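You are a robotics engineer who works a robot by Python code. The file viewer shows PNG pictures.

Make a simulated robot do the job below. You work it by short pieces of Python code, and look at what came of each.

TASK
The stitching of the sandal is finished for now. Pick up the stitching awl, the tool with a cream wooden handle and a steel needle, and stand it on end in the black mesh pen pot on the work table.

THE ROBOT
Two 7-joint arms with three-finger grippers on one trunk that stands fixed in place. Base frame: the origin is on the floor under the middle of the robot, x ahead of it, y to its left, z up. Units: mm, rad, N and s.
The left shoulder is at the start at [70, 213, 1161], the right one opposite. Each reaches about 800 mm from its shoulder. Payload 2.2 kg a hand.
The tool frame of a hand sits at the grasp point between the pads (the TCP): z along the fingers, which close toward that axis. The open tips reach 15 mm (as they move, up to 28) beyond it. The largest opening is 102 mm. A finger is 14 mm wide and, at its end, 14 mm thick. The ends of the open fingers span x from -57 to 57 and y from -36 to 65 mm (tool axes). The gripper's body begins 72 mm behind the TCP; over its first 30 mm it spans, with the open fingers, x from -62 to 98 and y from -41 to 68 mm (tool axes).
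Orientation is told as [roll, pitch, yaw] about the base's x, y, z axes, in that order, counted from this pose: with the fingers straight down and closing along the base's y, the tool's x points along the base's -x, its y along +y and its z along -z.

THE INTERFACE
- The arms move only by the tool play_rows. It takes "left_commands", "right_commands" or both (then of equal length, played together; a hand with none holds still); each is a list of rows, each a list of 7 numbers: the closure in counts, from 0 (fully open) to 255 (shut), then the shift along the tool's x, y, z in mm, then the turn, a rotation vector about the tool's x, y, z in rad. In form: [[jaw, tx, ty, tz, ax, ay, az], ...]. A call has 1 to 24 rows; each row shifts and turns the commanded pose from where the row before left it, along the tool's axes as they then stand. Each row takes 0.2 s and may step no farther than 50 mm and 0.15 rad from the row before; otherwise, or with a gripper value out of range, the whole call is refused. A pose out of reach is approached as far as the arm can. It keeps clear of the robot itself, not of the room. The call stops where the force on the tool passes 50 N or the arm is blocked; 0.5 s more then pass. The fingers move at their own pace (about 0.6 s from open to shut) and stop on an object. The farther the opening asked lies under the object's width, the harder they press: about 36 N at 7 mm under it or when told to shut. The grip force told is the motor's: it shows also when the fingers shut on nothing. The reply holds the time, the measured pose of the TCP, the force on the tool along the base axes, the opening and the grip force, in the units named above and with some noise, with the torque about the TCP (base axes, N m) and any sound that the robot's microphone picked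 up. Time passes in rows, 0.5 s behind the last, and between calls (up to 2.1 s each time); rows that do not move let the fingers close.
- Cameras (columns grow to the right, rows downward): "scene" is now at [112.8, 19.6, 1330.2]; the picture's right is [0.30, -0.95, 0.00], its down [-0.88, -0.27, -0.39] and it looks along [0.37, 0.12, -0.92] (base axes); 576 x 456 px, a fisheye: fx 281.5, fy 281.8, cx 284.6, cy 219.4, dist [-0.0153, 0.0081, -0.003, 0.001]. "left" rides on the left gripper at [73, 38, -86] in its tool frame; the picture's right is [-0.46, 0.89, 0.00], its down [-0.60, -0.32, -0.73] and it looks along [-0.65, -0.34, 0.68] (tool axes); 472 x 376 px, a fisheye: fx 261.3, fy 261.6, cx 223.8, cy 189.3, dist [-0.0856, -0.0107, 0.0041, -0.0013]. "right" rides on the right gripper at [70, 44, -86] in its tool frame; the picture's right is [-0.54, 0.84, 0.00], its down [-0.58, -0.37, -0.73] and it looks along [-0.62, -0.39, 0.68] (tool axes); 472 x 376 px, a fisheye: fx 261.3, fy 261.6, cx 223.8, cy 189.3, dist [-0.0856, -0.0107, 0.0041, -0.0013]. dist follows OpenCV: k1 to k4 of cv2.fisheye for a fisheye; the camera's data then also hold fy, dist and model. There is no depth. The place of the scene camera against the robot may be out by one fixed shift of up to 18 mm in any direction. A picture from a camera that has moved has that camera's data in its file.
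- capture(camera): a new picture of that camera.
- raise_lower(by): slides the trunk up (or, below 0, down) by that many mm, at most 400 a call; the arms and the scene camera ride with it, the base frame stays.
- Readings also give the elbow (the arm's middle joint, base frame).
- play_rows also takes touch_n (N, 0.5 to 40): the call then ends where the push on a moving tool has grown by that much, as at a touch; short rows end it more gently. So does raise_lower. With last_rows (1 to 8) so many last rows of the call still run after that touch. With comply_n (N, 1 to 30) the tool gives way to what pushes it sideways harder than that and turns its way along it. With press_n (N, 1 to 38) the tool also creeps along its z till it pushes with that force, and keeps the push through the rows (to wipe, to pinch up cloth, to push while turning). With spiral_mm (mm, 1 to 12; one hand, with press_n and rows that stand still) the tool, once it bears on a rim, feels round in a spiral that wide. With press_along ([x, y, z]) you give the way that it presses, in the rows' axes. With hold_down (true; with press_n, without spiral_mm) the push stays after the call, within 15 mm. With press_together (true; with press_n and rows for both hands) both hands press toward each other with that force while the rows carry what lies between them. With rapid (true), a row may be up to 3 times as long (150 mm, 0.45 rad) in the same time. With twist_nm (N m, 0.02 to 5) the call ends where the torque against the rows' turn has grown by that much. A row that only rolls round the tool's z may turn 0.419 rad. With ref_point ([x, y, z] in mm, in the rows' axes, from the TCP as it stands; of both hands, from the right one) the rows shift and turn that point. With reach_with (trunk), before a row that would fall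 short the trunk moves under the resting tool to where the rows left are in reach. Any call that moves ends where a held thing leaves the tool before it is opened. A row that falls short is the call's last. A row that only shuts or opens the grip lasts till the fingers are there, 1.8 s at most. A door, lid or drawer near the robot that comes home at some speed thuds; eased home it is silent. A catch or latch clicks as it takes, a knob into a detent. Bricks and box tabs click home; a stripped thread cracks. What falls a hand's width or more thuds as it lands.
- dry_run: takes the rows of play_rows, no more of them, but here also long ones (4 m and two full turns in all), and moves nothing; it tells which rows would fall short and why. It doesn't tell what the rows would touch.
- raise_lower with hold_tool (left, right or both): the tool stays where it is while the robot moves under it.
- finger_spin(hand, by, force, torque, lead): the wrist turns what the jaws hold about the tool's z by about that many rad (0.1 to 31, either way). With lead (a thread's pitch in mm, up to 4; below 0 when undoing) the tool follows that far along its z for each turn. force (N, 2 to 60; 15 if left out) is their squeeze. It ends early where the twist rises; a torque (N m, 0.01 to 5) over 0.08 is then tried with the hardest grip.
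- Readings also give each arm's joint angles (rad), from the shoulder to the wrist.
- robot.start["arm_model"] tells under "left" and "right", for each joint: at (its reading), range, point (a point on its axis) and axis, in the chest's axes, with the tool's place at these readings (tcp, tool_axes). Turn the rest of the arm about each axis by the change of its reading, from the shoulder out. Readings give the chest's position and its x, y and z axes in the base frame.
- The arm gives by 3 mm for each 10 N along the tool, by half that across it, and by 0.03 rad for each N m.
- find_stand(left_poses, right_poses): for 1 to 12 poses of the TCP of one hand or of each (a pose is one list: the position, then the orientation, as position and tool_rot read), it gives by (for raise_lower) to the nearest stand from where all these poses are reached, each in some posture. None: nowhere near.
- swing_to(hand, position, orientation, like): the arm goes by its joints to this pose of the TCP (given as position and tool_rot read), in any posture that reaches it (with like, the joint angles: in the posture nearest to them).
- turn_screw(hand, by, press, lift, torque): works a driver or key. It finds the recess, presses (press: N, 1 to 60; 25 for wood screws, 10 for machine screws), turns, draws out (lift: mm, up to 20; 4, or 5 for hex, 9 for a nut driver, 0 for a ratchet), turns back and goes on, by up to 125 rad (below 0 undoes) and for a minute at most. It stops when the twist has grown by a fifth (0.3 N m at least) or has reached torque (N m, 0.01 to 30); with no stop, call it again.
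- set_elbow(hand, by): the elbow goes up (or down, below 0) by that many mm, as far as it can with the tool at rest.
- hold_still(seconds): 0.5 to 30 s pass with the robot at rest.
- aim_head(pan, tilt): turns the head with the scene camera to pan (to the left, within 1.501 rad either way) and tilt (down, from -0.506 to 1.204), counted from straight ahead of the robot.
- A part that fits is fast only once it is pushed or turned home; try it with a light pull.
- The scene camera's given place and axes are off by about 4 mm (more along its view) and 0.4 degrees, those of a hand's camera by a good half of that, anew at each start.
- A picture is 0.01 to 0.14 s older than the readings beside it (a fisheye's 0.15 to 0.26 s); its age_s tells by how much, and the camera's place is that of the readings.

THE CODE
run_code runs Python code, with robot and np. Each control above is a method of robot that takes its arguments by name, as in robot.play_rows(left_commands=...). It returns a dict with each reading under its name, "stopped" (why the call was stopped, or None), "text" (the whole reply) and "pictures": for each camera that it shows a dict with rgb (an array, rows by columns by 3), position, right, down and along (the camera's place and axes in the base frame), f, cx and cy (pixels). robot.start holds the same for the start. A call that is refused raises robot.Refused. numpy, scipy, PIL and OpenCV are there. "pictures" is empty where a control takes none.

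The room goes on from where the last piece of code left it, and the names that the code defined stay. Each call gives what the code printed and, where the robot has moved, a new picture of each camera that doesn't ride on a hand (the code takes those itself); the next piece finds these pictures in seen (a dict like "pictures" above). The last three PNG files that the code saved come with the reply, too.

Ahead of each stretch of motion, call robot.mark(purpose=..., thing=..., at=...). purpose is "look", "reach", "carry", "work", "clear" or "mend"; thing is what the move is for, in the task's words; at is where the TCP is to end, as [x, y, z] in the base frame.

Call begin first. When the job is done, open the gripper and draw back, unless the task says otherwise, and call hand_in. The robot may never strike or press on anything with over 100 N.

Request:
begin()

```text
The code runs in /workdir/runs/start0.
time: 0.0
left_position: [439.7, 228.2, 1105.5]
left_tool_rot: [-0.002, 0.0, 0.0]
left_ft_force: [0.2, -0.9, 0.2]
left_ft_torque: [0.0, -0.02, -0.03]
left_opening: 99.8
left_gripper_force: 0.0
left_joint angles: [1.819, 0.888, -1.361, 1.815, -1.311, 1.915, -2.152]
left_elbow: [273.5, 427.6, 1220.1]
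right_position: [448.5, -212.4, 1094.4]
right_tool_rot: [0.001, -0.001, 0.001]
right_ft_force: [0.1, -0.8, 0.0]
right_ft_torque: [-0.02, -0.01, -0.03]
right_opening: 99.7
right_gripper_force: 0.1
right_joint angles: [1.681, 0.817, -1.222, 1.796, -1.391, 1.969, -2.114]
right_elbow: [295.3, -413.1, 1196.0]
trunk travel left (down, up): [-698.0, 242.0]
chest position: [0.2, -0.3, 1160.1]
chest axes: [[1.0, 0.0, 0.0], [0.0, 1.0, 0.0], [0.0, 0.0, 1.0]]
head pan, tilt: [0.302, 1.168]
at 0 s; pictures: scene
```

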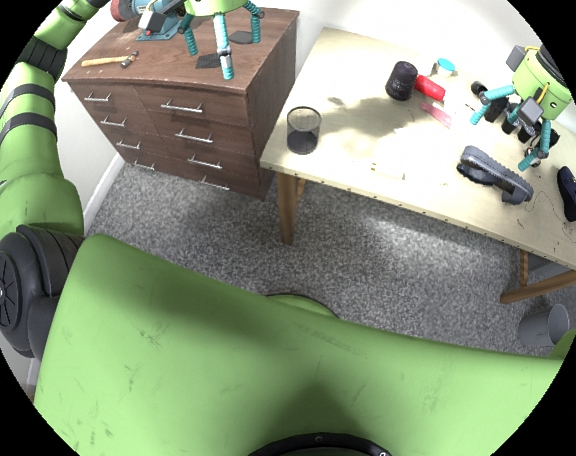

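```python
from PIL import Image
import cv2
print(robot.start.keys())
def cap(c):
    r=robot.capture(camera=c)
    return r['pictures'][c]
def sv(p,name,box=None,s=2):
    im=Image.fromarray(p['rgb'])
    if box: im=im.crop(box)
    im=im.resize((im.width*s,im.height*s),Image.BICUBIC)
    im.save(name)
S0=cap('scene'); L0=cap('left'); R0=cap('right')
for p in (S0,L0,R0):
    print({k:v for k,v in p.items() if k!='rgb'})
sv(S0,'s.png',(250,10,576,260),4)
sv(L0,'l.png');sv(R0,'r.png')
print(robot.start['arm_model'])
```

```text
dict_keys(['stopped', 'text', 'time', 'left_position', 'left_tool_rot', 'left_ft_force', 'left_ft_torque', 'left_opening', 'left_gripper_force', 'left_joint angles', 'left_elbow', 'right_position', 'right_tool_rot', 'right_ft_force', 'right_ft_torque', 'right_opening', 'right_gripper_force', 'right_joint angles', 'right_elbow', 'trunk travel left (down, up)', 'chest position', 'chest axes', 'head pan, tilt', 'pictures', 'arm_model'])
{'position': array([ 112.8,   19.6, 1330.2]), 'right': array([ 0.2975, -0.9547,  0.    ]), 'down': array([-0.8784, -0.2737, -0.3917]), 'along': array([ 0.3739,  0.1165, -0.9201]), 'f': 281.5, 'cx': 284.6, 'cy': 219.4, 'fy': 281.8, 'dist': array([-0.0153,  0.0081, -0.003 ,  0.001 ]), 'model': 'fisheye', 'age_s': 0.229}
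{'position': array([ 368.3,  268. , 1192.1]), 'right': array([ 4.647e-01,  8.855e-01, -3.000e-04]), 'down': array([ 0.6043, -0.3169,  0.731 ]), 'along': array([ 0.6471, -0.3399, -0.6824]), 'f': 261.3, 'cx': 223.8, 'cy': 189.3, 'fy': 261.6, 'dist': array([-0.0856, -0.0107,  0.0041, -0.0013]), 'model': 'fisheye', 'age_s': 0.166}
{'position': array([ 379.8, -167. , 1180.2]), 'right': array([5.367e-01, 8.438e-01, 2.000e-04]), 'down': array([ 0.5757, -0.3663,  0.731 ]), 'along': array([ 0.617 , -0.3922, -0.6824]), 'f': 261.3, 'cx': 223.8, 'cy': 189.3, 'fy': 261.6, 'dist': array([-0.0856, -0.0107,  0.0041, -0.0013]), 'model': 'fisheye', 'age_s': 0.171}
{'left': {'at': [1.81776, 0.8889, -1.36223, 1.81532, -1.30987, 1.91498, -2.15286], 'range': [[-1.15192, 2.96706], [-0.40143, 2.56563], [-2.56563, 2.56563], [0.03491, 2.51327], [-2.86234, 2.86234], [-2.00713, 2.00713], [-3.00197, 3.00197]], 'point': [[70.0, 146.2, 0.0], [70.0, 213.3, 0.0], [125.3, 283.5, 13.9], [274.1, 429.7, 57.6], [342.0, 377.0, 94.7], [439.9, 228.2, 158.6], [440.0, 228.2, 103.6]], 'axis': [[0.0, -1.0, 0.0], [-0.2445, 0.0, 0.9697], [-0.6112, -0.7763, -0.1541], [0.3951, -0.1306, -0.9093], [-0.5175, 0.7862, -0.3377], [0.8352, 0.5499, 0.0003], [-0.0004, 0.0001, 1.0]], 'slides': [False, False, False, False, False, False, False], 'tcp': [440.0, 228.1, -54.9], 'tool_axes': [[-1.0, -0.0002, -0.0004], [-0.0002, 1.0, -0.0001], [0.0004, -0.0001, -1.0]]}, 'right': {'at': [1.6804, 0.81751, -1.22173, 1.79542, -1.3905, 1.96838, -2.1129], 'range': [[-1.15192, 2.96706], [-0.40143, 2.56563], [-2.56563, 2.56563], [0.03491, 2.51327], [-2.86234, 2.86234], [-2.00713, 2.00713], [-3.00197, 3.00197]], 'point': [[70.0, -146.2, 0.0], [70.0, -213.3, 0.0], [131.5, -279.3, 6.8], [293.6, -414.8, 34.5], [359.2, -360.8, 73.8], [449.3, -211.4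, 147.2], [449.4, -211.4, 92.2]], 'axis': [[0.0, -1.0, 0.0], [0.1093, 0.0, -0.994], [0.68, -0.7294, 0.0748], [-0.3507, -0.234, 0.9068], [0.4762, 0.7892, 0.3878], [-0.8562, 0.5167, -0.0001], [0.0004, 0.0005, -1.0]], 'slides': [False, False, False, False, False, False, False], 'tcp': [449.4, -211.3, -66.3], 'tool_axes': [[-1.0, 0.0009, -0.0004], [0.0009, 1.0, 0.0005], [0.0004, 0.0005, -1.0]]}}
at 0 s; pictures: s.png, l.png, r.png
```

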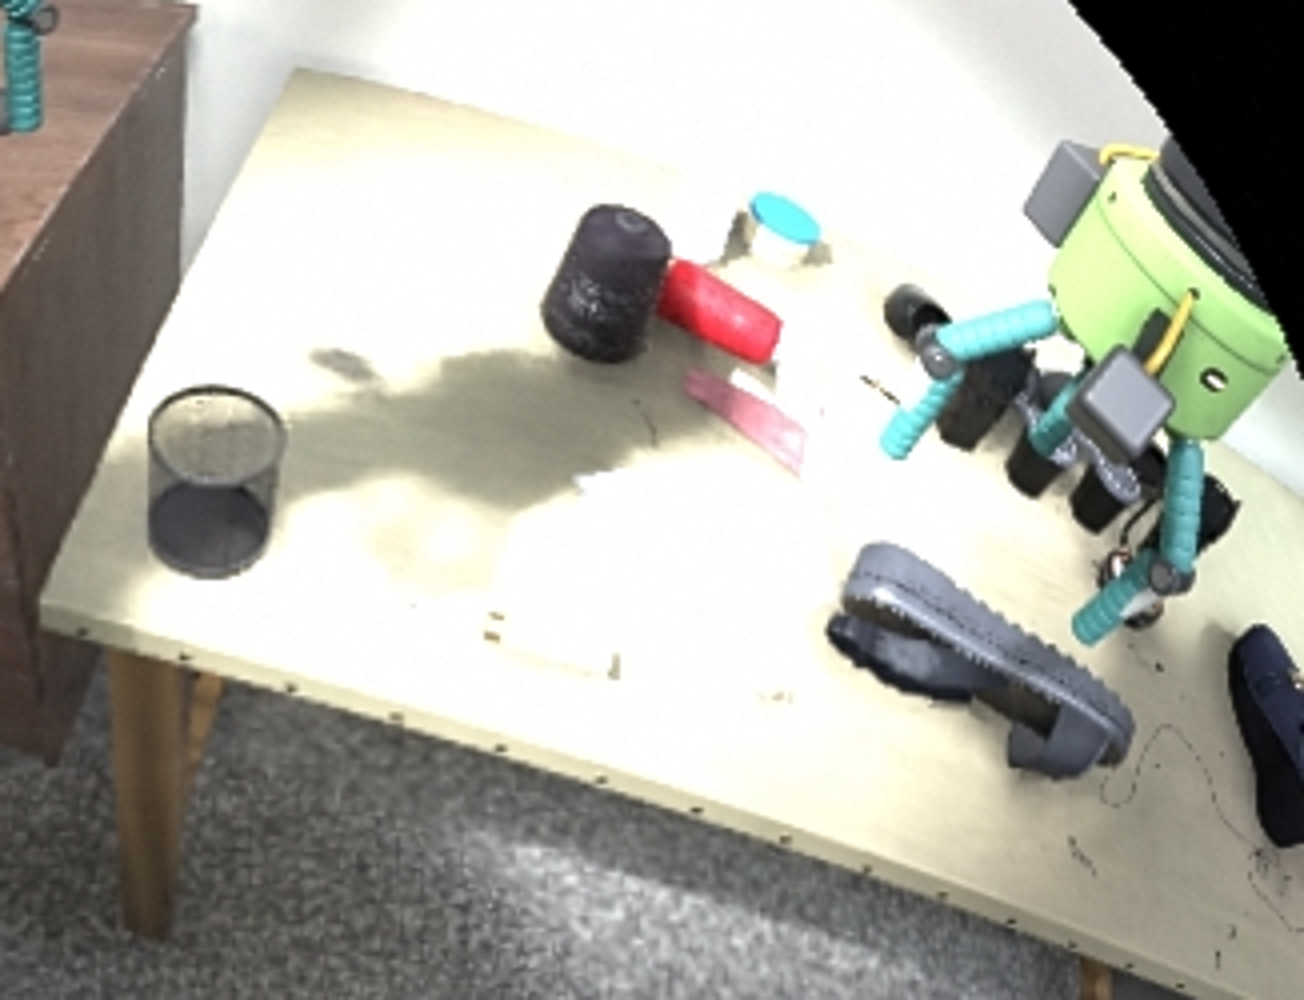

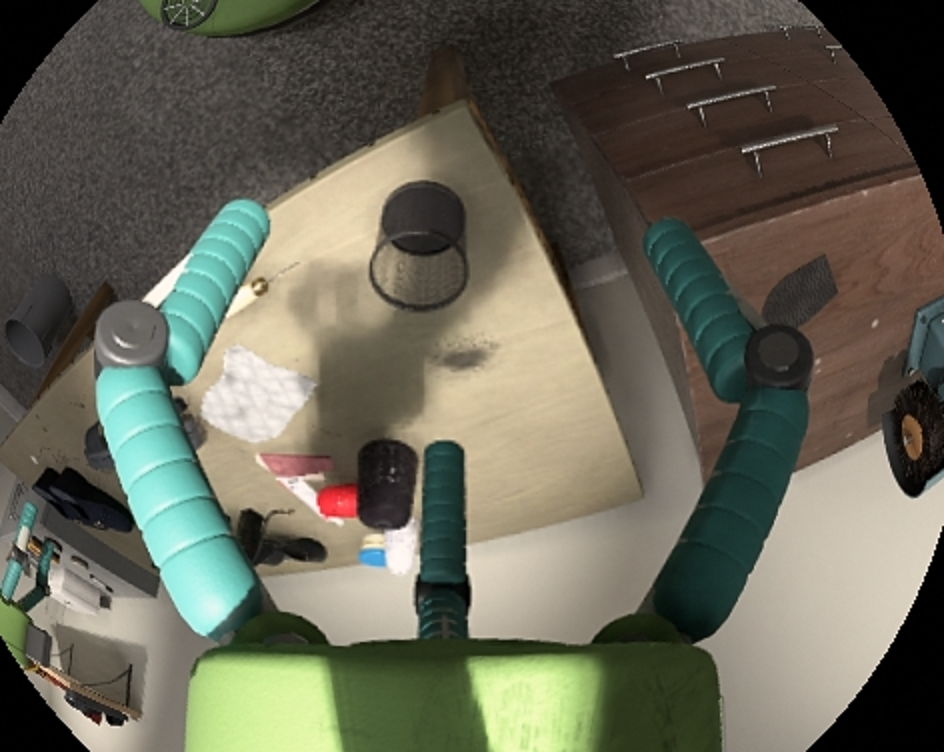

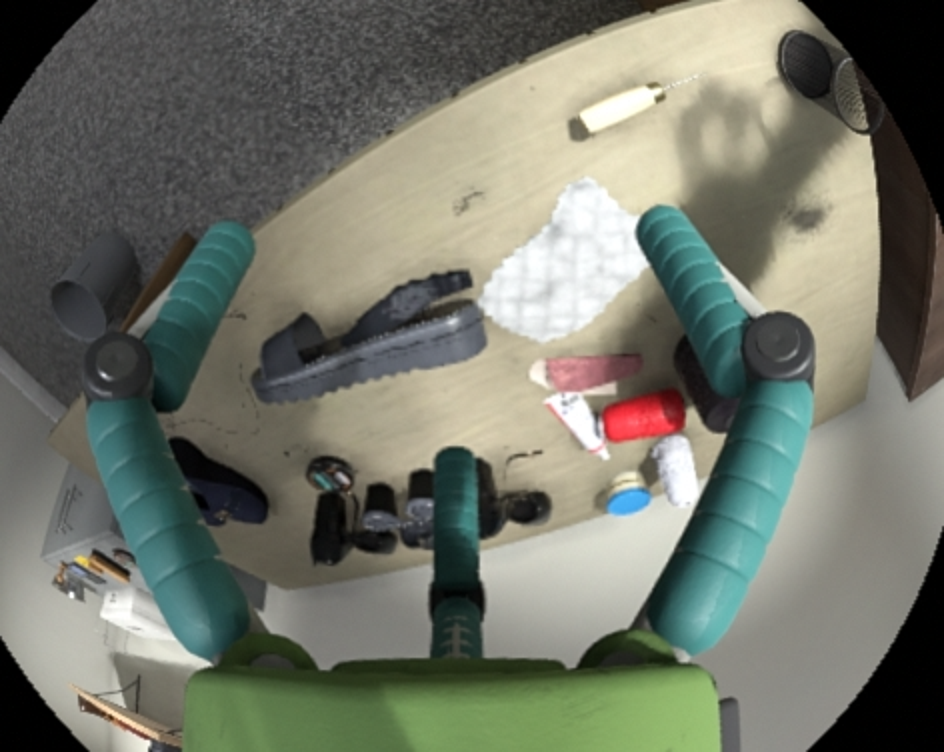

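```python
def ray(p,u,v):
    x=(u-p['cx'])/p['f']; y=(v-p['cy'])/p['fy']
    td=np.hypot(x,y); k=p['dist']; t=td
    for i in range(30):
        f=t*(1+k[0]*t**2+k[1]*t**4+k[2]*t**6+k[3]*t**8)-td
        d=1+3*k[0]*t**2+5*k[1]*t**4+7*k[2]*t**6+9*k[3]*t**8
        t-=f/d
    s=np.sin(t)/max(td,1e-9)
    d=p['right']*x*s+p['down']*y*s+p['along']*np.cos(t)
    return np.array(p['position'],float),d/np.linalg.norm(d)
def proj(p,P):
    d=np.array(P,float)-p['position']
    x,y,z=d@p['right'],d@p['down'],d@p['along']
    r=np.hypot(x,y); t=np.arctan2(r,z); k=p['dist']
    td=t*(1+k[0]*t**2+k[1]*t**4+k[2]*t**6+k[3]*t**8)
    return np.stack([p['cx']+p['f']*td*x/r,p['cy']+p['fy']*td*y/r],-1)
def tri(obs):
    A=np.zeros((3,3));b=np.zeros(3);rs=[ray(*o) for o in obs]
    for o,d in rs:
        M=np.eye(3)-np.outer(d,d);A+=M;b+=M@o
    P=np.linalg.solve(A,b)
    return P.round(1),[round(float(np.linalg.norm(np.cross(P-o,d))),1) for o,d in rs]
def onz(p,u,v,z):
    o,d=ray(p,u,v); return o+d*(z-o[2])/d[2]
def crop(p,box,s=8,gamma=1):
    a=(255*(p['rgb']/255.)**gamma).astype(np.uint8)
    im=Image.fromarray(a).crop(box)
    return im.resize((im.width*s,im.height*s),Image.BICUBIC)
crop(S0,(270,90,420,200),8,2).save('s.png')
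crop(L0,(100,80,250,180)).save('l.png')
crop(R0,(275,0,450,100)).save('r.png')
```

```text
at 0 s; pictures: s.png, l.png, r.png
```

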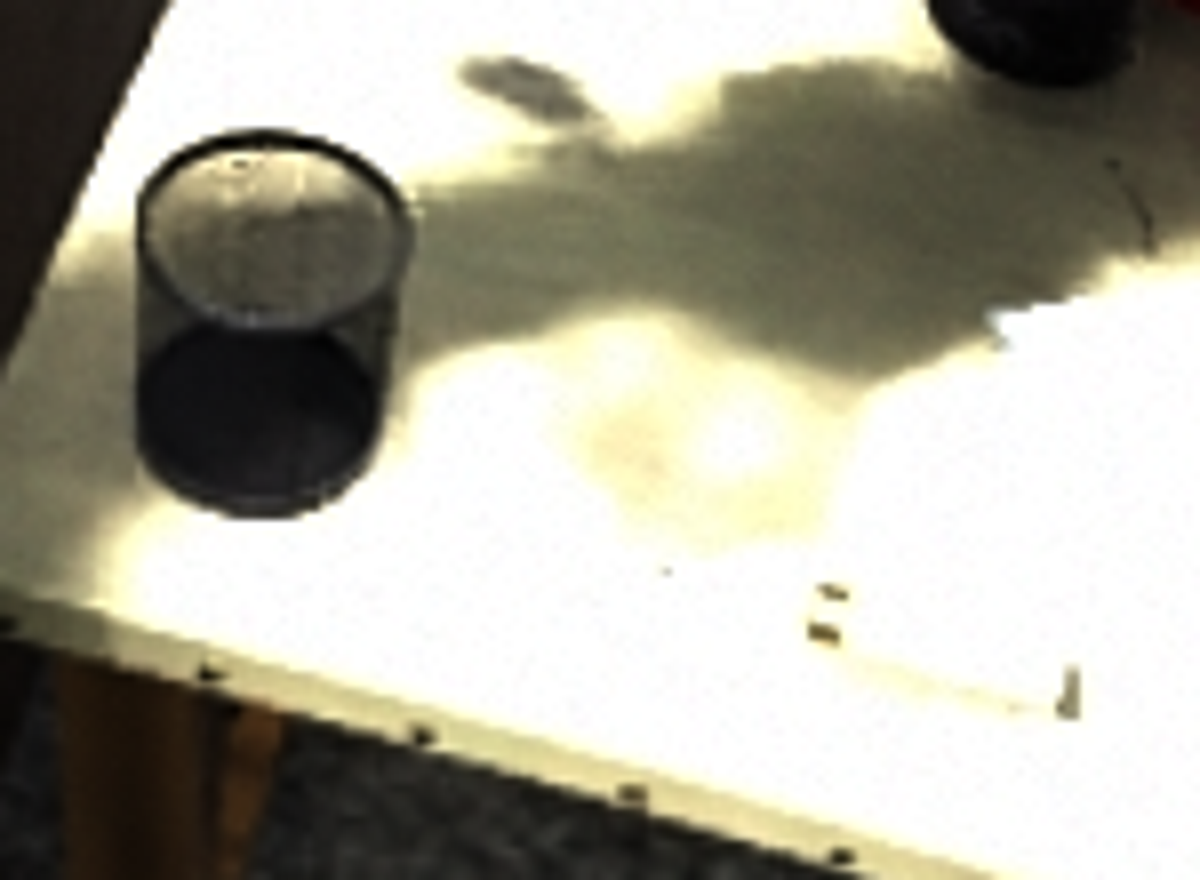

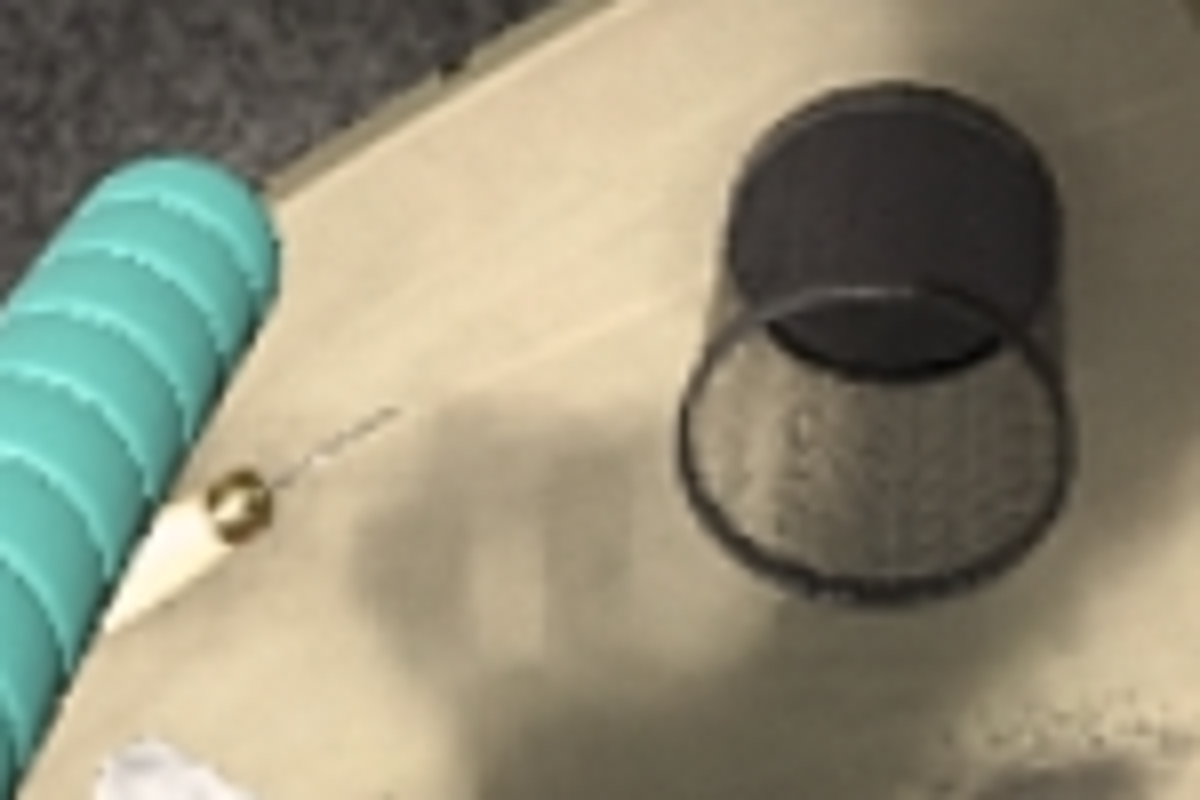

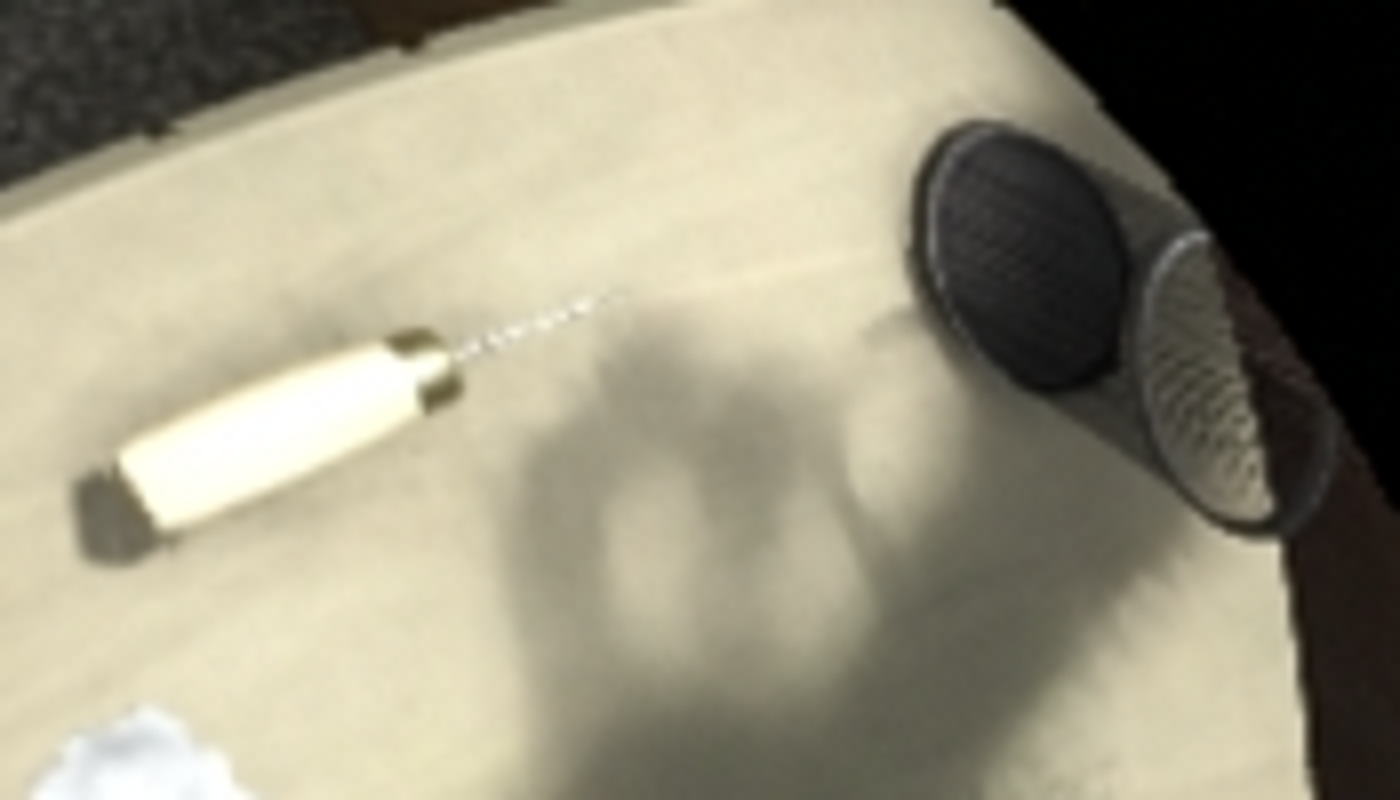

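```python
def c(p,box,u,v,s=8): return (p,box[0]+u/s-.5,box[1]+v/s-.5)
cs=lambda u,v:c(S0,(270,90),u,v); cl=lambda u,v:c(L0,(100,80),u,v); cr=lambda u,v:c(R0,(275,0),u,v)
print('ferrule',tri([cl(238,508),cr(425,370)]),tri([cl(238,508),cr(425,370),cs(828,612)]))
print('tip',tri([cl(402,408),cr(628,291)]),tri([cl(402,408),cr(628,291),cs(665,571)]))
print('bottom',tri([cl(893,235),cr(1022,257)]),tri([cl(893,235),cr(1022,257),cs(261,415)]))
print('rim',tri([cl(877,443),cr(1237,380)]),tri([cl(877,443),cr(1237,380),cs(274,232)]))
print('butt',tri([cr(125,505),cs(1065,690)]))
from scipy.optimize import least_squares
rimobs=[cl(685,435),cl(880,293),cl(1068,445),cl(880,594),cl(735,542),cl(1020,548),cl(755,318),cl(1020,330),
 cr(1190,236),cr(1138,350),cr(1175,475),cr(1260,530),cr(1333,430),cr(1315,490),cr(1155,270)]
rimS=[cs(141,222),cs(265,138),cs(408,235),cs(275,326),cs(180,290),cs(365,170)]
def fitc(obs,x0):
    def f(x): return [np.linalg.norm(onz(*o,x[2])[:2]-x[:2])-x[3] for o in obs]
    r=least_squares(f,x0); return r.x.round(1),r.fun.round(1)
print(fitc(rimobs,[480,100,850,40]));print(fitc(rimobs+rimS,[480,100,850,40]))
```

```text
ferrule (array([554.5, -64.1, 754.8]), [0.7, 0.7]) (array([554.7, -69.7, 754.3]), [4.3, 5.6, 8.9])
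tip (array([554. ,  -4.2, 752.1]), [1.0, 1.0]) (array([554.1, -11.9, 751.7]), [6.6, 7.4, 12.6])
bottom (array([576.3, 130.4, 746. ]), [1.0, 1.0]) (array([576.7, 124.9, 746.3]), [5.3, 4.8, 9.0])
rim (array([575.3, 131.7, 838.9]), [0.5, 0.5]) (array([575.5, 125.6, 838. ]), [5.6, 5.4, 9.6])
butt (array([ 540.6, -149.7,  779.5]), [6.7, 6.7])
(array([ 215.2,   44.7, 1188. ,  270.8]), array([-0.5, -0. ,  0.4,  0. , -0.3,  0.4, -0.3,  0.3,  0.6, -0.3, -0.7,
       -0.5,  0.6,  0.1,  0.2]))
(array([576.5, 127.7, 840.3,  39.6]), array([ -2.8,   0.5,   2.9,  -2.6,  -3.9,   1.2,   0.2,   5.2,   1.2,
        -3.2,  -4.7,  -2.1,   4.4,   1.3,  -1.1, -10.6,  -5.1,  11.3,
         6.7,  -3.3,   4.5]))
at 0 s; pictures: none, as the robot has not moved
```

```python
print(fitc(rimobs,[575,131,839,40]))
for n,(u,v) in dict(tip=(628,291),fe_front=(452,360),fe_back=(402,378),fe_a=(405,328),fe_b=(445,408),butt=(138,497),ba=(118,462),bb=(162,532),mid_a=(255,388),mid_b=(298,482),capend=(85,520),ca=(78,480),cb=(110,565)).items():
    print(n,onz(*cr(u,v),754).round(1))
print('cloth',onz(R0,588/2,178/2,744),onz(R0,640/2,215/2,744),onz(R0,478/2,303/2,744))
print('sandal',onz(R0,470/2,272/2,760),onz(R0,485/2,340/2,800))
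print('edge',onz(*cr(0,230),742),onz(*cr(600,20),742), onz(L0,468/2,108/2,742))
print('spool',tri([(L0,385/2,512/2),(S0,250+625/4,10+222/4)]))
ims=[cap('right')['rgb'].astype(float) for i in range(6)]
Rm=dict(R0);Rm['rgb']=np.mean(ims,0).astype(np.uint8)
crop(Rm,(278,25,360,80),16,1.5).save('r.png')
```

```text
(array([575.4, 131.7, 840.7,  39.5]), array([-0. , -2.3, -0.2, -0.1,  0.1,  0.5, -0.3,  1.3,  0.7,  0.6, -0.3,
       -0.8,  0.8, -0.6,  0.5]))
tip [552.2  -5.1 754. ]
fe_front [554.  -56.6 754. ]
fe_back [553.9 -70.2 754. ]
fe_a [542.7 -64.  754. ]
fe_b [564.6 -63.4 754. ]
butt [ 556.2 -140.3  754. ]
ba [ 546.5 -140.4  754. ]
bb [ 566.4 -139.2  754. ]
mid_a [ 543.  -103.7  754. ]
mid_b [ 568.2 -104.7  754. ]
capend [ 556.1 -153.6  754. ]
ca [ 546.6 -150.5  754. ]
cb [ 568.6 -153.7  754. ]
cloth [ 613.81529123 -160.92609859  744.        ] [ 676.1679494  -129.09783633  744.        ] [ 691.8426811  -326.82753294  744.        ]
sandal [ 642.23988859 -307.72084323  760.        ] [ 696.17933789 -324.12665148  800.        ]
edge [ 488.83669359 -135.74374582  742.        ] [487.83263515  26.37397275 742.        ] [495.06515826 221.5544927  742.        ]
spool (array([ 928.4, -128.8,  835.4]), [7.9, 7.9])
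at 0 s; pictures: r.png
```

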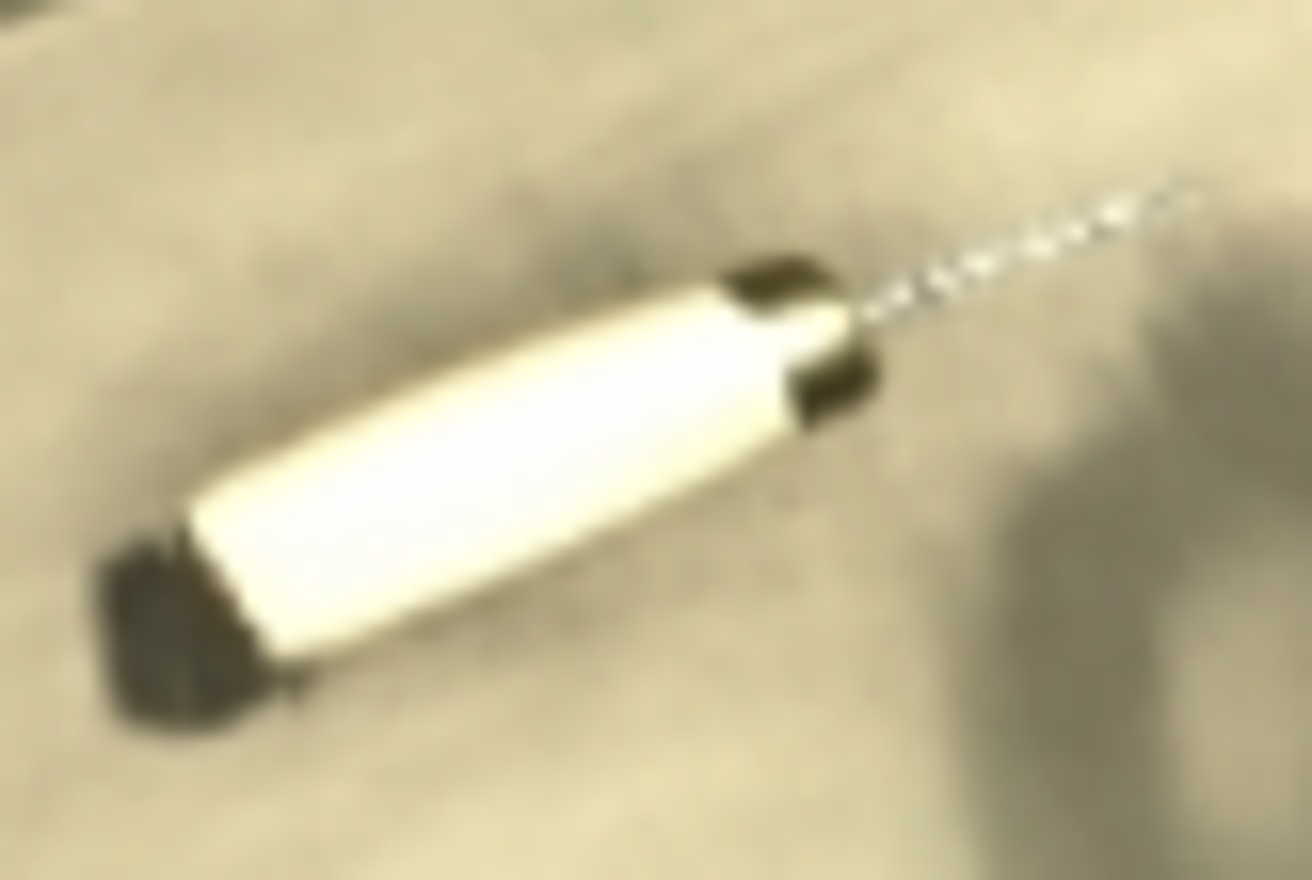

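```python
from scipy.spatial.transform import Rotation as Ro, Slerp
B=np.diag([-1.,1,-1])
def Rof(rpy): return Ro.from_euler('xyz',rpy).as_matrix()@B
def rpyof(R): return Ro.from_matrix(R@B).as_euler('xyz')
st=robot.start
P0=np.array(st['right_position']);Rr0=Rof(st['right_tool_rot'])
def fplane(p,P,R,u,v,ang):
    o,d=ray(p,u,v);o=R.T@(o-P);d=R.T@d
    n=np.array([-np.sin(ang),np.cos(ang),0]);X=o-d*(o@n)/(d@n)
    return round(np.hypot(X[0],X[1]),1),round(X[2],1)
for n,(u,v) in dict(tipc=(662,232),tipend=(650,209),knuck=(750,365),base=(685,625)).items():
    print(n,fplane(R0,P0,Rr0,u/2,v/2,np.pi/2))
print('cam in scene',(proj(S0,R0['position']-[0,14,0])-[250,10])*4)
def rows_from(P,R,poses,jaws):
    rows=[]
    for (p,r),j in zip(poses,jaws):
        rows.append([float(j),*map(float,R.T@(p-P)),*map(float,Ro.from_matrix(R.T@r).as_rotvec())]);P,R=p,r
    return rows
def ease(n,a=.25):
    t=(np.arange(n)+.5)/n; v=np.minimum(1,np.minimum(t,1-t)/a); s=np.cumsum(v); return s/s[-1]
yawg=-np.pi+0.02
Ppre=np.array([555.5,-124,835.])
ss=ease(20)
poses=[(P0+(Ppre-P0)*s,Rof([0,0,yawg*s])) for s in ss]
rows=rows_from(P0,Rof([0,0,0]),poses,110*ss)
print(np.abs(np.array(rows)).max(0))
def Rplace(az,pitch):
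    z=np.array([np.cos(az)*np.cos(pitch),np.sin(az)*np.cos(pitch),-np.sin(pitch)]);x=np.array([-np.sin(az),np.cos(az),0]);return np.stack([x,np.cross(z,x),z],1)
Rg=Rof([0,0,yawg])
for az in (0.3,0.6,0.9):
    ps=[poses[9],poses[-1],(np.array([555.5,-124,770.]),Rg),(np.array([555.5,-124,850.]),Rg),(np.array([570,125,990.]),Rplace(az,.14)),(np.array([575,130,865.]),Rplace(az,.14))]
    r=robot.dry_run(right_commands=rows_from(P0,Rr0,ps,[100]*6));print(az,r['text'])
```

```text
tipc (np.float64(56.6), np.float64(5.9))
tipend (np.float64(57.1), np.float64(15.9))
knuck (np.float64(59.2), np.float64(-35.6))
base (np.float64(38.4), np.float64(-71.9))
cam in scene [1101.55449133  407.46154094]
[110.           9.23738883   9.2382857   17.29333333   0.
   0.           0.20810618]
0.3 right hand would fall short: row 6 (row 6: joint 2, 3, 5 at its end (1 is at the shoulder); short by 75.0 mm and 0.017 rad; another posture of the arm reaches the last pose; with reach_with the robot looks for a place from which the rows are in reach)
0.6 right hand would fall short: row 5, 6 (row 5: joint 3, 5 at its end (1 is at the shoulder); short by 47.0 mm and 0.401 rad; another posture of the arm reaches the last pose; with reach_with the robot looks for a place from which the rows are in reach)
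0.9 right hand would fall short: row 5, 6 (row 5: joint 5 at its end (1 is at the shoulder); short by 99.0 mm and 0.908 rad; another posture of the arm reaches the last pose; with reach_with the robot looks for a place from which the rows are in reach)
at 0 s; pictures: scene
```

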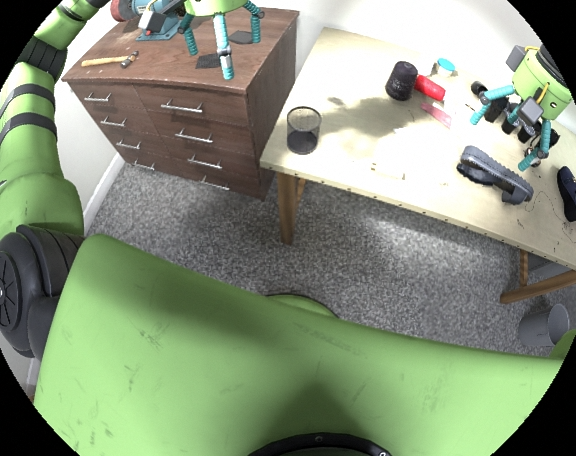

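```python
print({k:v for k,v in r.items() if k!='pictures'})
for az in (-0.9,-0.6,-0.3,0,1.1,1.3,1.57):
    ps=[poses[9],poses[-1],(np.array([555.5,-124,770.]),Rg),(np.array([555.5,-124,850.]),Rg),(np.array([570,125,990.]),Rplace(az,.14)),(np.array([575,130,865.]),Rplace(az,.14))]
    r=robot.dry_run(right_commands=rows_from(P0,Rr0,ps,[100]*6));print(az,r['text'])
AM=st['arm_model']['right']
def fk(q,chest=np.array([0,0,1160.])):
    T=np.eye(3);t=np.zeros(3);pts=[];axs=[]
    for i in range(7):
        p=np.array(AM['point'][i]);a=np.array(AM['axis'][i]);a=a/np.linalg.norm(a)
        pts.append(T@p+t+chest);axs.append(T@a)
        Q=Ro.from_rotvec(a*(q[i]-AM['at'][i])).as_matrix()
        t=t+T@(p-Q@p);T=T@Q
    return T@np.array(AM['tcp'])+t+chest,T@np.array(AM['tool_axes']).T,np.array(pts),np.array(axs)
rng=np.array(AM['range'])
def ik(q,P,R,chest=np.array([0,0,1160.])):
    q=np.array(q,float)
    for it in range(40):
        p,r,pts,axs=fk(q,chest)
        e=np.r_[(P-p)/300,Ro.from_matrix(R@r.T).as_rotvec()]
        if np.linalg.norm(e)<1e-4:break
        J=np.r_[np.cross(axs,p-pts).T/300,axs.T]
        q=np.clip(q+J.T@np.linalg.solve(J@J.T+1e-3*np.eye(6),e),rng[:,0],rng[:,1])
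    return q,np.linalg.norm(e)
def seg(a,b,n):
    sl=Slerp([0,1],Ro.from_matrix([a[1],b[1]]));return [(a[0]+(b[0]-a[0])*s,sl(s).as_matrix()) for s in np.arange(1,n+1)/n]
for az in (0,0.6,1.3):
    ps=[poses[9],poses[-1],(np.array([555.5,-124,770.]),Rg),(np.array([555.5,-124,850.]),Rg),(np.array([570,125,990.]),Rplace(az,.14)),(np.array([575,130,865.]),Rplace(az,.14))]
    q=st['right_joint angles'];a=(P0,Rr0)
    for b in ps:
        for p_,r_ in seg(a,b,20): q,e=ik(q,p_,r_)
        a=b;pts=fk(q)[2];print(az,q.round(2),round(e,3),pts[3].round(),pts[5].round())
```

```text
{'stopped': None, 'text': 'right hand would fall short: row 5, 6 (row 5: joint 5 at its end (1 is at the shoulder); short by 99.0 mm and 0.908 rad; another posture of the arm reaches the last pose; with reach_with the robot looks for a place from which the rows are in reach)', 'right hand would fall short': 'row 5, 6 (row 5: joint 5 at its end (1 is at the shoulder); short by 99.0 mm and 0.908 rad; another posture of the arm reaches the last pose; with reach_with the robot looks for a place from which the rows are in reach)'}
-0.9 right hand would fall short: row 5, 6 (row 5: the arm would meet the other arm; short by 123.0 mm and 0.663 rad; no clear posture reaches the last pose from here; with reach_with the robot looks for a place from which the rows are in reach)
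-0.6 right hand would fall short: row 5, 6 (row 5: the arm would meet the robot's body; short by 78.0 mm and 0.454 rad; no clear posture reaches the last pose from here; it does with the tool turned by [0.244, 0.279, 0.367] rad about the base axes; with reach_with the robot looks for a place from which the rows are in reach)
-0.3 right hand would fall short: row 6 (row 6: joint 2, 5 at its end (1 is at the shoulder); short by 105.0 mm and 0.0 rad; the last pose is in reach with the trunk moved by -150.0 mm; with reach_with the robot looks for a place from which the rows are in reach)
0 right hand would fall short: row 6 (row 6: joint 2, 5 at its end (1 is at the shoulder); short by 11.0 mm and 0.0 rad; another posture of the arm reaches the last pose; with reach_with the robot looks for a place from which the rows are in reach)
1.1 right hand would fall short: row 5, 6 (row 5: joint 5 at its end (1 is at the shoulder); short by 110.0 mm and 1.082 rad; another posture of the arm reaches the last pose; with reach_with the robot looks for a place from which the rows are in reach)
1.3 every row is in reach
1.57 right hand would fall short: row 6 (row 6: the arm is stretched; short by 6.0 mm and 0.0 rad; the last pose is in reach with the trunk moved by -150.0 mm; with reach_with the robot looks for a place from which the rows are in reach)
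0 [ 1.49  0.68 -1.39  1.66 -1.63  1.7  -0.61] 0.0 [ 322. -380. 1144.] [ 502. -168. 1178.]
0 [ 1.27  0.41 -1.43  1.24 -1.84  1.49  0.8 ] 0.0 [ 346. -307. 1078.] [ 555. -124. 1049.]
0 [ 1.17  0.36 -1.47  1.1  -1.89  1.37  0.74] 0.0 [ 341. -291. 1049.] [ 555. -124.  984.]
0 [ 1.29  0.42 -1.42  1.26 -1.82  1.52  0.81] 0.0 [ 347. -310. 1084.] [ 555. -124. 1063.]
0 [ 1.67 -0.27 -2.16  1.49 -2.79  1.58  0.6 ] 0.0 [ 354. -110. 1172.] [ 359.  125. 1020.]
0 [ 1.37 -0.4  -2.43  1.11 -2.86  1.45  0.76] 0.053 [ 330.  -78. 1084.] [370. 123. 893.]
0.6 [ 1.49  0.68 -1.39  1.66 -1.63  1.7  -0.61] 0.0 [ 322. -380. 1144.] [ 502. -168. 1178.]
0.6 [ 1.27  0.41 -1.43  1.24 -1.84  1.49  0.8 ] 0.0 [ 346. -307. 1078.] [ 555. -124. 1049.]
0.6 [ 1.17  0.36 -1.47  1.1  -1.89  1.37  0.74] 0.0 [ 341. -291. 1049.] [ 555. -124.  984.]
0.6 [ 1.29  0.42 -1.42  1.26 -1.82  1.52  0.81] 0.0 [ 347. -310. 1084.] [ 555. -124. 1063.]
0.6 [ 2.08 -0.36 -2.57  1.78 -2.86  1.12  1.37] 0.337 [ 323.  -91. 1274.] [ 366.   40. 1030.]
0.6 [ 1.66 -0.4  -2.57  1.48 -2.86  1.16  1.34] 0.541 [ 343.  -81. 1161.] [355.  78. 931.]
1.3 [ 1.49  0.68 -1.39  1.66 -1.63  1.7  -0.61] 0.0 [ 322. -380. 1144.] [ 502. -168. 1178.]
1.3 [ 1.27  0.41 -1.43  1.24 -1.84  1.49  0.8 ] 0.0 [ 346. -307. 1078.] [ 555. -124. 1049.]
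1.3 [ 1.17  0.36 -1.47  1.1  -1.89  1.37  0.74] 0.0 [ 341. -291. 1049.] [ 555. -124.  984.]
1.3 [ 1.29  0.42 -1.42  1.26 -1.82  1.52  0.81] 0.0 [ 347. -310. 1084.] [ 555. -124. 1063.]
1.3 [ 1.37  0.37 -1.73  1.38 -2.86 -0.28 -0.48] 0.0 [ 354. -296. 1096.] [ 513.  -79. 1020.]
1.3 [ 1.1   0.2  -1.71  0.97 -2.86 -0.51 -0.68] 0.0 [ 337. -246. 1020.] [518. -74. 895.]
at 0 s; pictures: scene
```

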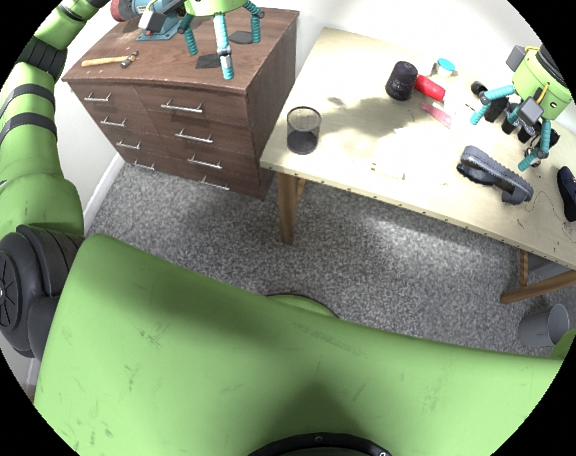

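```python
Pg=np.array([555.5,-124,770.])
q=st['right_joint angles'];a=(P0,Rr0)
for b in [poses[9],poses[-1],(Pg,Rg),(Pg+[0,0,50],Rg)]:
    for p_,r_ in seg(a,b,20): q,e=ik(q,p_,r_)
    a=b
ql=q.copy()
for az in (1.1,1.2,1.3):
    Rp=Rplace(az,.14);Pp=np.array([572,125,990.])
    qp,e=ik([1.37,.37,-1.7,1.38,-2.2,-.3,-1.1],Pp,Rp)
    mids=[fk(ql+(qp-ql)*s)[:2] for s in np.arange(1,15)/14]
    ps=[poses[9],poses[-1],(Pg,Rg),(Pg+[0,0,50],Rg)]+mids+[(Pp-[0,0,125],Rp),(Pp-[0,0,85]-Rp[:,2]*90,Rp)]
    r=robot.dry_run(right_commands=rows_from(P0,Rr0,ps,[100]*len(ps)));print(az,qp.round(2),r['text'])
    if az==1.2:
        for p_,r_ in mids: print(p_.round(),(p_+r_@[0,-121,15]).round())
```

```text
1.1 [ 1.12  0.39 -1.41  1.55 -2.2   0.12 -1.35] every row is in reach
1.2 [ 1.39  0.38 -1.77  1.47 -2.2  -0.16 -1.1 ] every row is in reach
[ 573. -107.  821.] [552.  12. 811.]
[589. -90. 825.] [550.  25. 815.]
[604. -71. 831.] [546.  36. 819.]
[616. -52. 840.] [543.  45. 821.]
[625. -32. 850.] [541.  51. 822.]
[632. -12. 863.] [540.  57. 823.]
[636.   8. 876.] [540.  63. 823.]
[636.  28. 891.] [542.  68. 824.]
[634.  48. 907.] [546.  74. 826.]
[628.  66. 923.] [551.  81. 829.]
[618.  84. 940.] [557.  89. 834.]
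[606.  99. 957.] [563.  99. 843.]
[590. 113. 974.] [568. 110. 854.]
[572. 125. 990.] [571. 123. 868.]
1.3 [ 1.52  0.32 -1.98  1.37 -2.28 -0.37 -0.89] every row is in reach
at 0 s; pictures: scene
```

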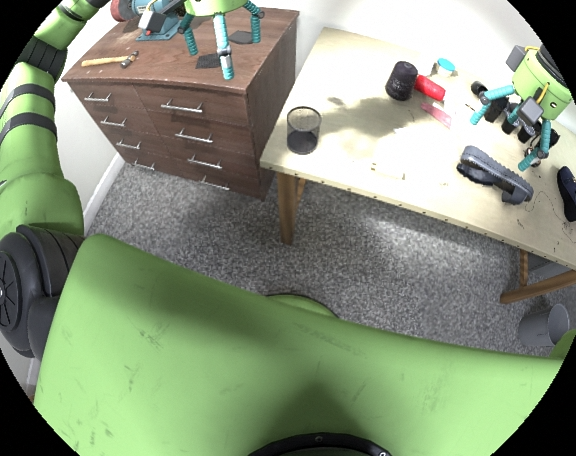

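```python
sr=ease(24,.12);sp=ease(24,.3)
sxy=np.r_[ease(20,.35),np.ones(4)]
poses=[(P0+(Ppre-P0)*np.array([a_,a_,b_]),Rof([0,0,yawg*s])) for s,a_,b_ in zip(sr,sxy,sp)]
rows=rows_from(P0,Rr0,poses,np.round(110*sp))
print(np.abs(np.array(rows)).max(0))
robot.mark(purpose='reach',thing='stitching awl',at=Ppre.tolist())
r=robot.play_rows(right_commands=rows);print(r['text'])
last=r
R1=cap('right');L1=cap('left')
sv(R1,'r.png',None,3);sv(L1,'l.png')
```

```text
[1.10000000e+02 7.30406927e+00 1.06582361e+01 1.54353719e+01
 1.01326777e-03 9.86613657e-04 1.47767700e-01]
time: 5.2
left_position: [439.7, 228.2, 1105.5]
left_tool_rot: [-0.002, 0.0, 0.0]
left_ft_force: [0.7, -0.3, 0.3]
left_ft_torque: [0.0, 0.01, -0.01]
left_opening: 99.8
left_gripper_force: 0.2
left_joint angles: [1.819, 0.888, -1.361, 1.815, -1.309, 1.915, -2.152]
left_elbow: [273.5, 427.6, 1220.1]
right_position: [557.3, -123.0, 834.7]
right_tool_rot: [0.002, -0.003, -3.127]
right_ft_force: [-0.5, -0.2, -0.2]
right_ft_torque: [0.05, -0.01, 0.0]
right_opening: 55.5
right_gripper_force: 0.0
right_joint angles: [1.44, 0.396, -1.742, 1.218, -1.607, 1.325, 0.822]
right_elbow: [355.3, -303.6, 1118.8]
right joints allow a turn about the tool's z of: [2.094, -3.665]
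trunk travel left (down, up): [-698.0, 242.0]
chest position: [0.2, -0.3, 1159.9]
chest axes: [[1.0, 0.0, 0.0], [0.0, 1.0, 0.0], [0.0, 0.0, 1.0]]
head pan, tilt: [0.302, 1.168]
at 5 s; pictures: scene, r.png, l.png
```

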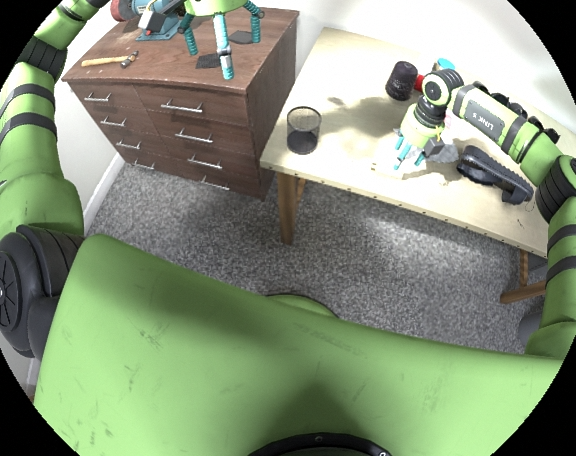

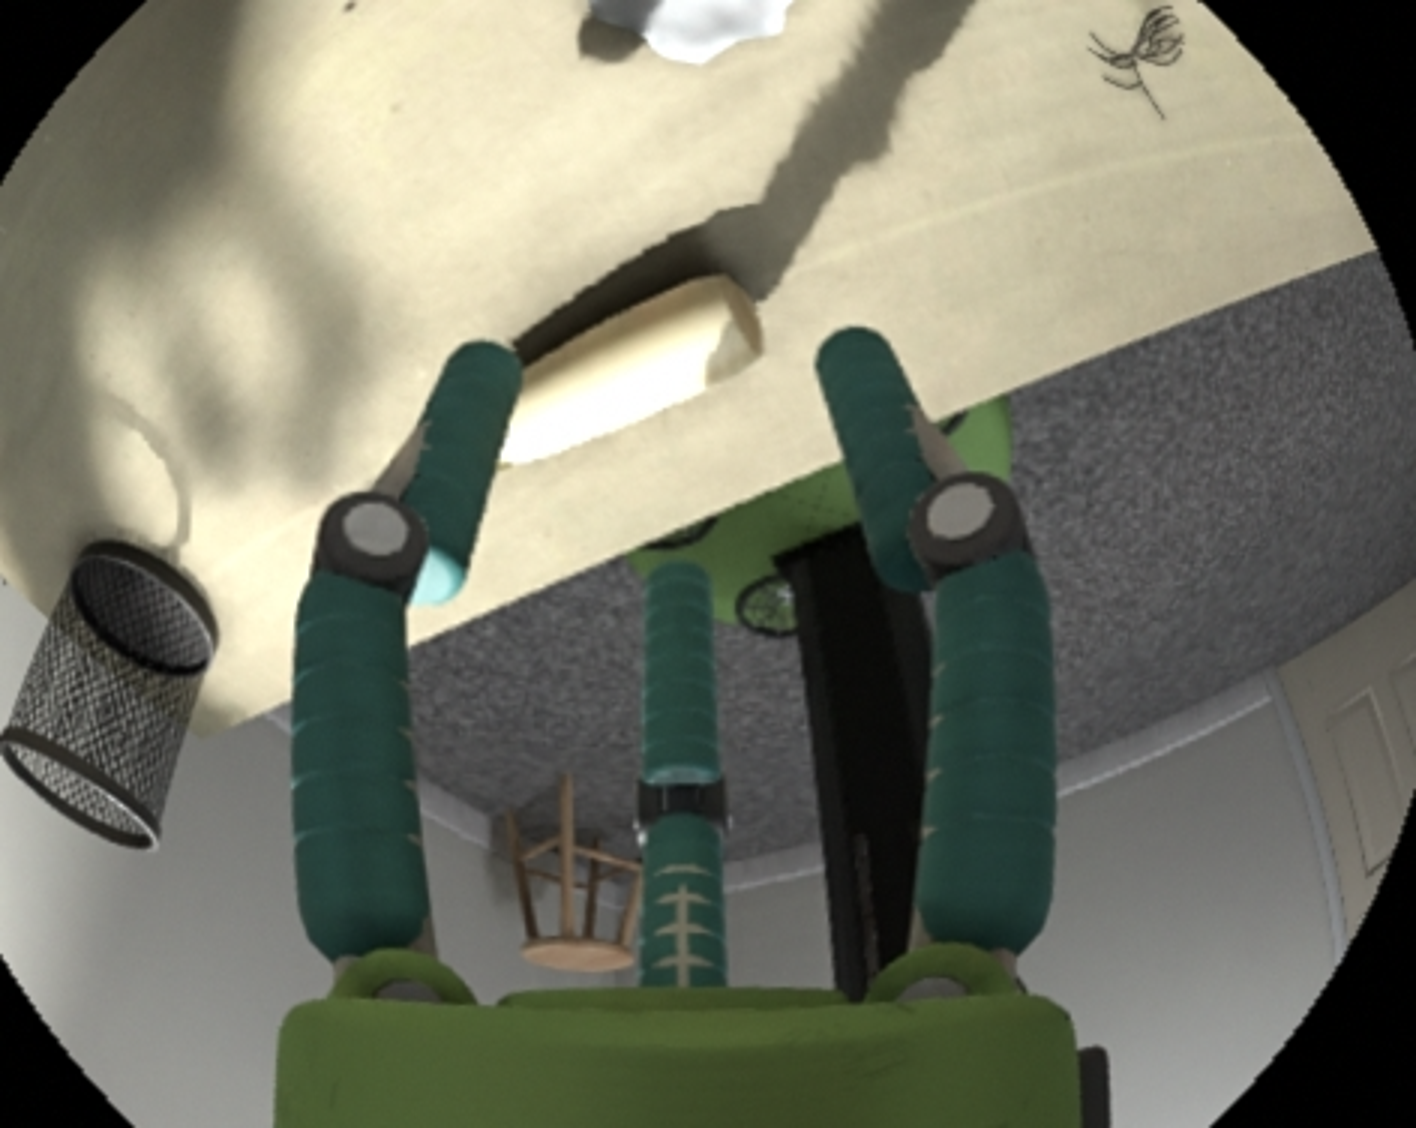

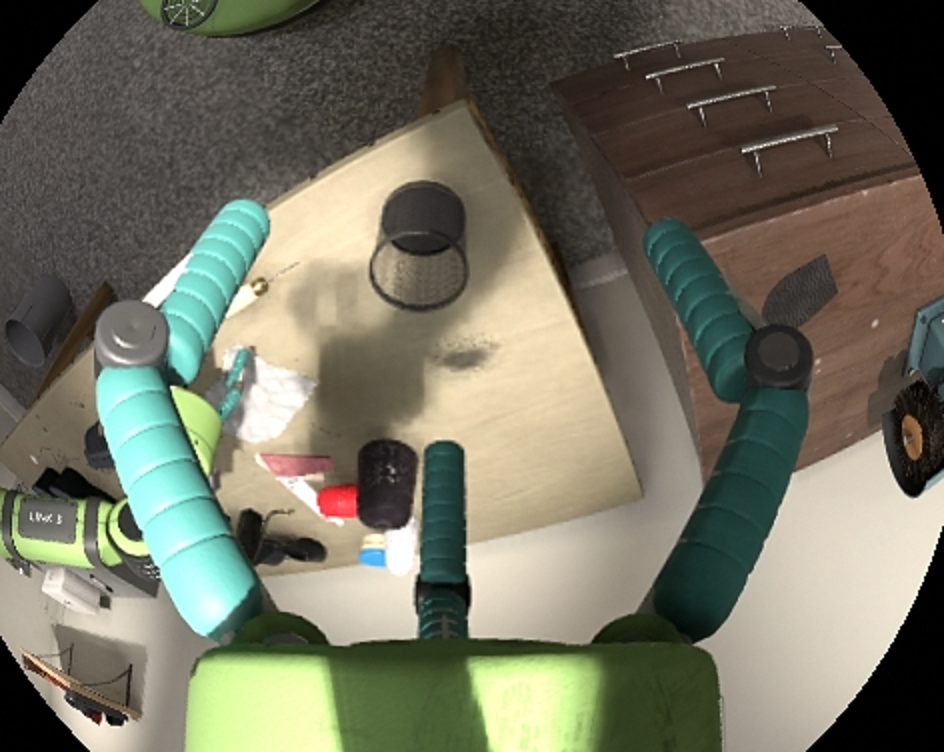

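```python
c1=lambda u,v:c(R1,(0,0),u,v,3)
print('butt',tri([c1(742,316),cr(138,497)]))
print('cloth corner',tri([c1(697,62),(R0,588/2-.5,178/2-.5)]))
print('scribble',tri([c1(1165,118),(R0,484/2-.5,195/2-.5)]))
for z in (752,754,756):
  print(z,[onz(*c1(u,v),z).round(1) for u,v in [(742,316),(722,276),(762,354),(600,322),(640,418),(530,364),(560,450)]])
Pn=np.array(last['right_position']);Rn=Rof(last['right_tool_rot'])
for n,(u,v) in dict(tipc=(855,362),tipend=(843,329),top=(910,558)).items(): print(n,fplane(R1,Pn,Rn,u/3-.5,v/3-.5,np.pi/2))
for n,(u,v) in dict(tipc=(483,377),tipend=(495,343),top=(430,568)).items(): print(n,fplane(R1,Pn,Rn,u/3-.5,v/3-.5,-np.pi/6))
from PIL import ImageDraw
def overlay(p,pts,box,s):
    im=crop(p,box,s);d=ImageDraw.Draw(im)
    for u,v in proj(p,np.array(pts)):
        x=(u+.5-box[0])*s;y=(v+.5-box[1])*s;d.ellipse([x-2,y-2,x+2,y+2],fill=(255,0,0))
    return im
th=np.linspace(0,2*np.pi,24,endpoint=False)
potpts=[[575.5+39.5*np.cos(t),131.5+39.5*np.sin(t),z] for t in th for z in (744,840)]
awl=[[x+r_*np.cos(t),y,754+r_*np.sin(t)] for t in th for x,y,r_ in ((556.2,-140.3,10),(555.5,-104,12.5),(554.5,-70,10))]
overlay(R1,potpts+awl,(0,60,280,300),5).save('r.png')
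crop(R1,(350,0,410,50),12).save('a.png');crop(Rm,(215,85,255,115),18).save('b.png')
```

```text
butt (array([ 550.8, -138.7,  768.1]), [2.5, 2.5])
cloth corner (array([ 605.4, -159.6,  757.5]), [2.0, 2.0])
scribble (array([ 564.1, -247.8,  779.3]), [1.0, 1.0])
752 [array([ 542.7, -133. ,  752. ]), array([ 554.8, -134.4,  752. ]), array([ 530.5, -132.1,  752. ]), array([ 559.3, -102.9,  752. ]), array([529.4, -95.1, 752. ]), array([559., -81., 752.]), array([532.1, -70.7, 752. ])]
754 [array([ 543.8, -133.4,  754. ]), array([ 555.7, -134.7,  754. ]), array([ 531.7, -132.5,  754. ]), array([ 560.1, -103.6,  754. ]), array([530.5, -96. , 754. ]), array([559.8, -82. , 754. ]), array([533.2, -71.8, 754. ])]
756 [array([ 544.8, -133.8,  756. ]), array([ 556.6, -135.1,  756. ]), array([ 532.8, -132.9,  756. ]), array([ 561. , -104.4,  756. ]), array([531.7, -96.8, 756. ]), array([560.7, -83. , 756. ]), array([534.4, -72.9, 756. ])]
tipc (np.float64(34.0), np.float64(21.5))
tipend (np.float64(34.0), np.float64(32.6))
top (np.float64(33.0), np.float64(-21.9))
tipc (np.float64(35.4), np.float64(19.7))
tipend (np.float64(35.5), np.float64(30.6))
top (np.float64(34.4), np.float64(-22.0))
at 5 s; pictures: r.png, a.png, b.png
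```

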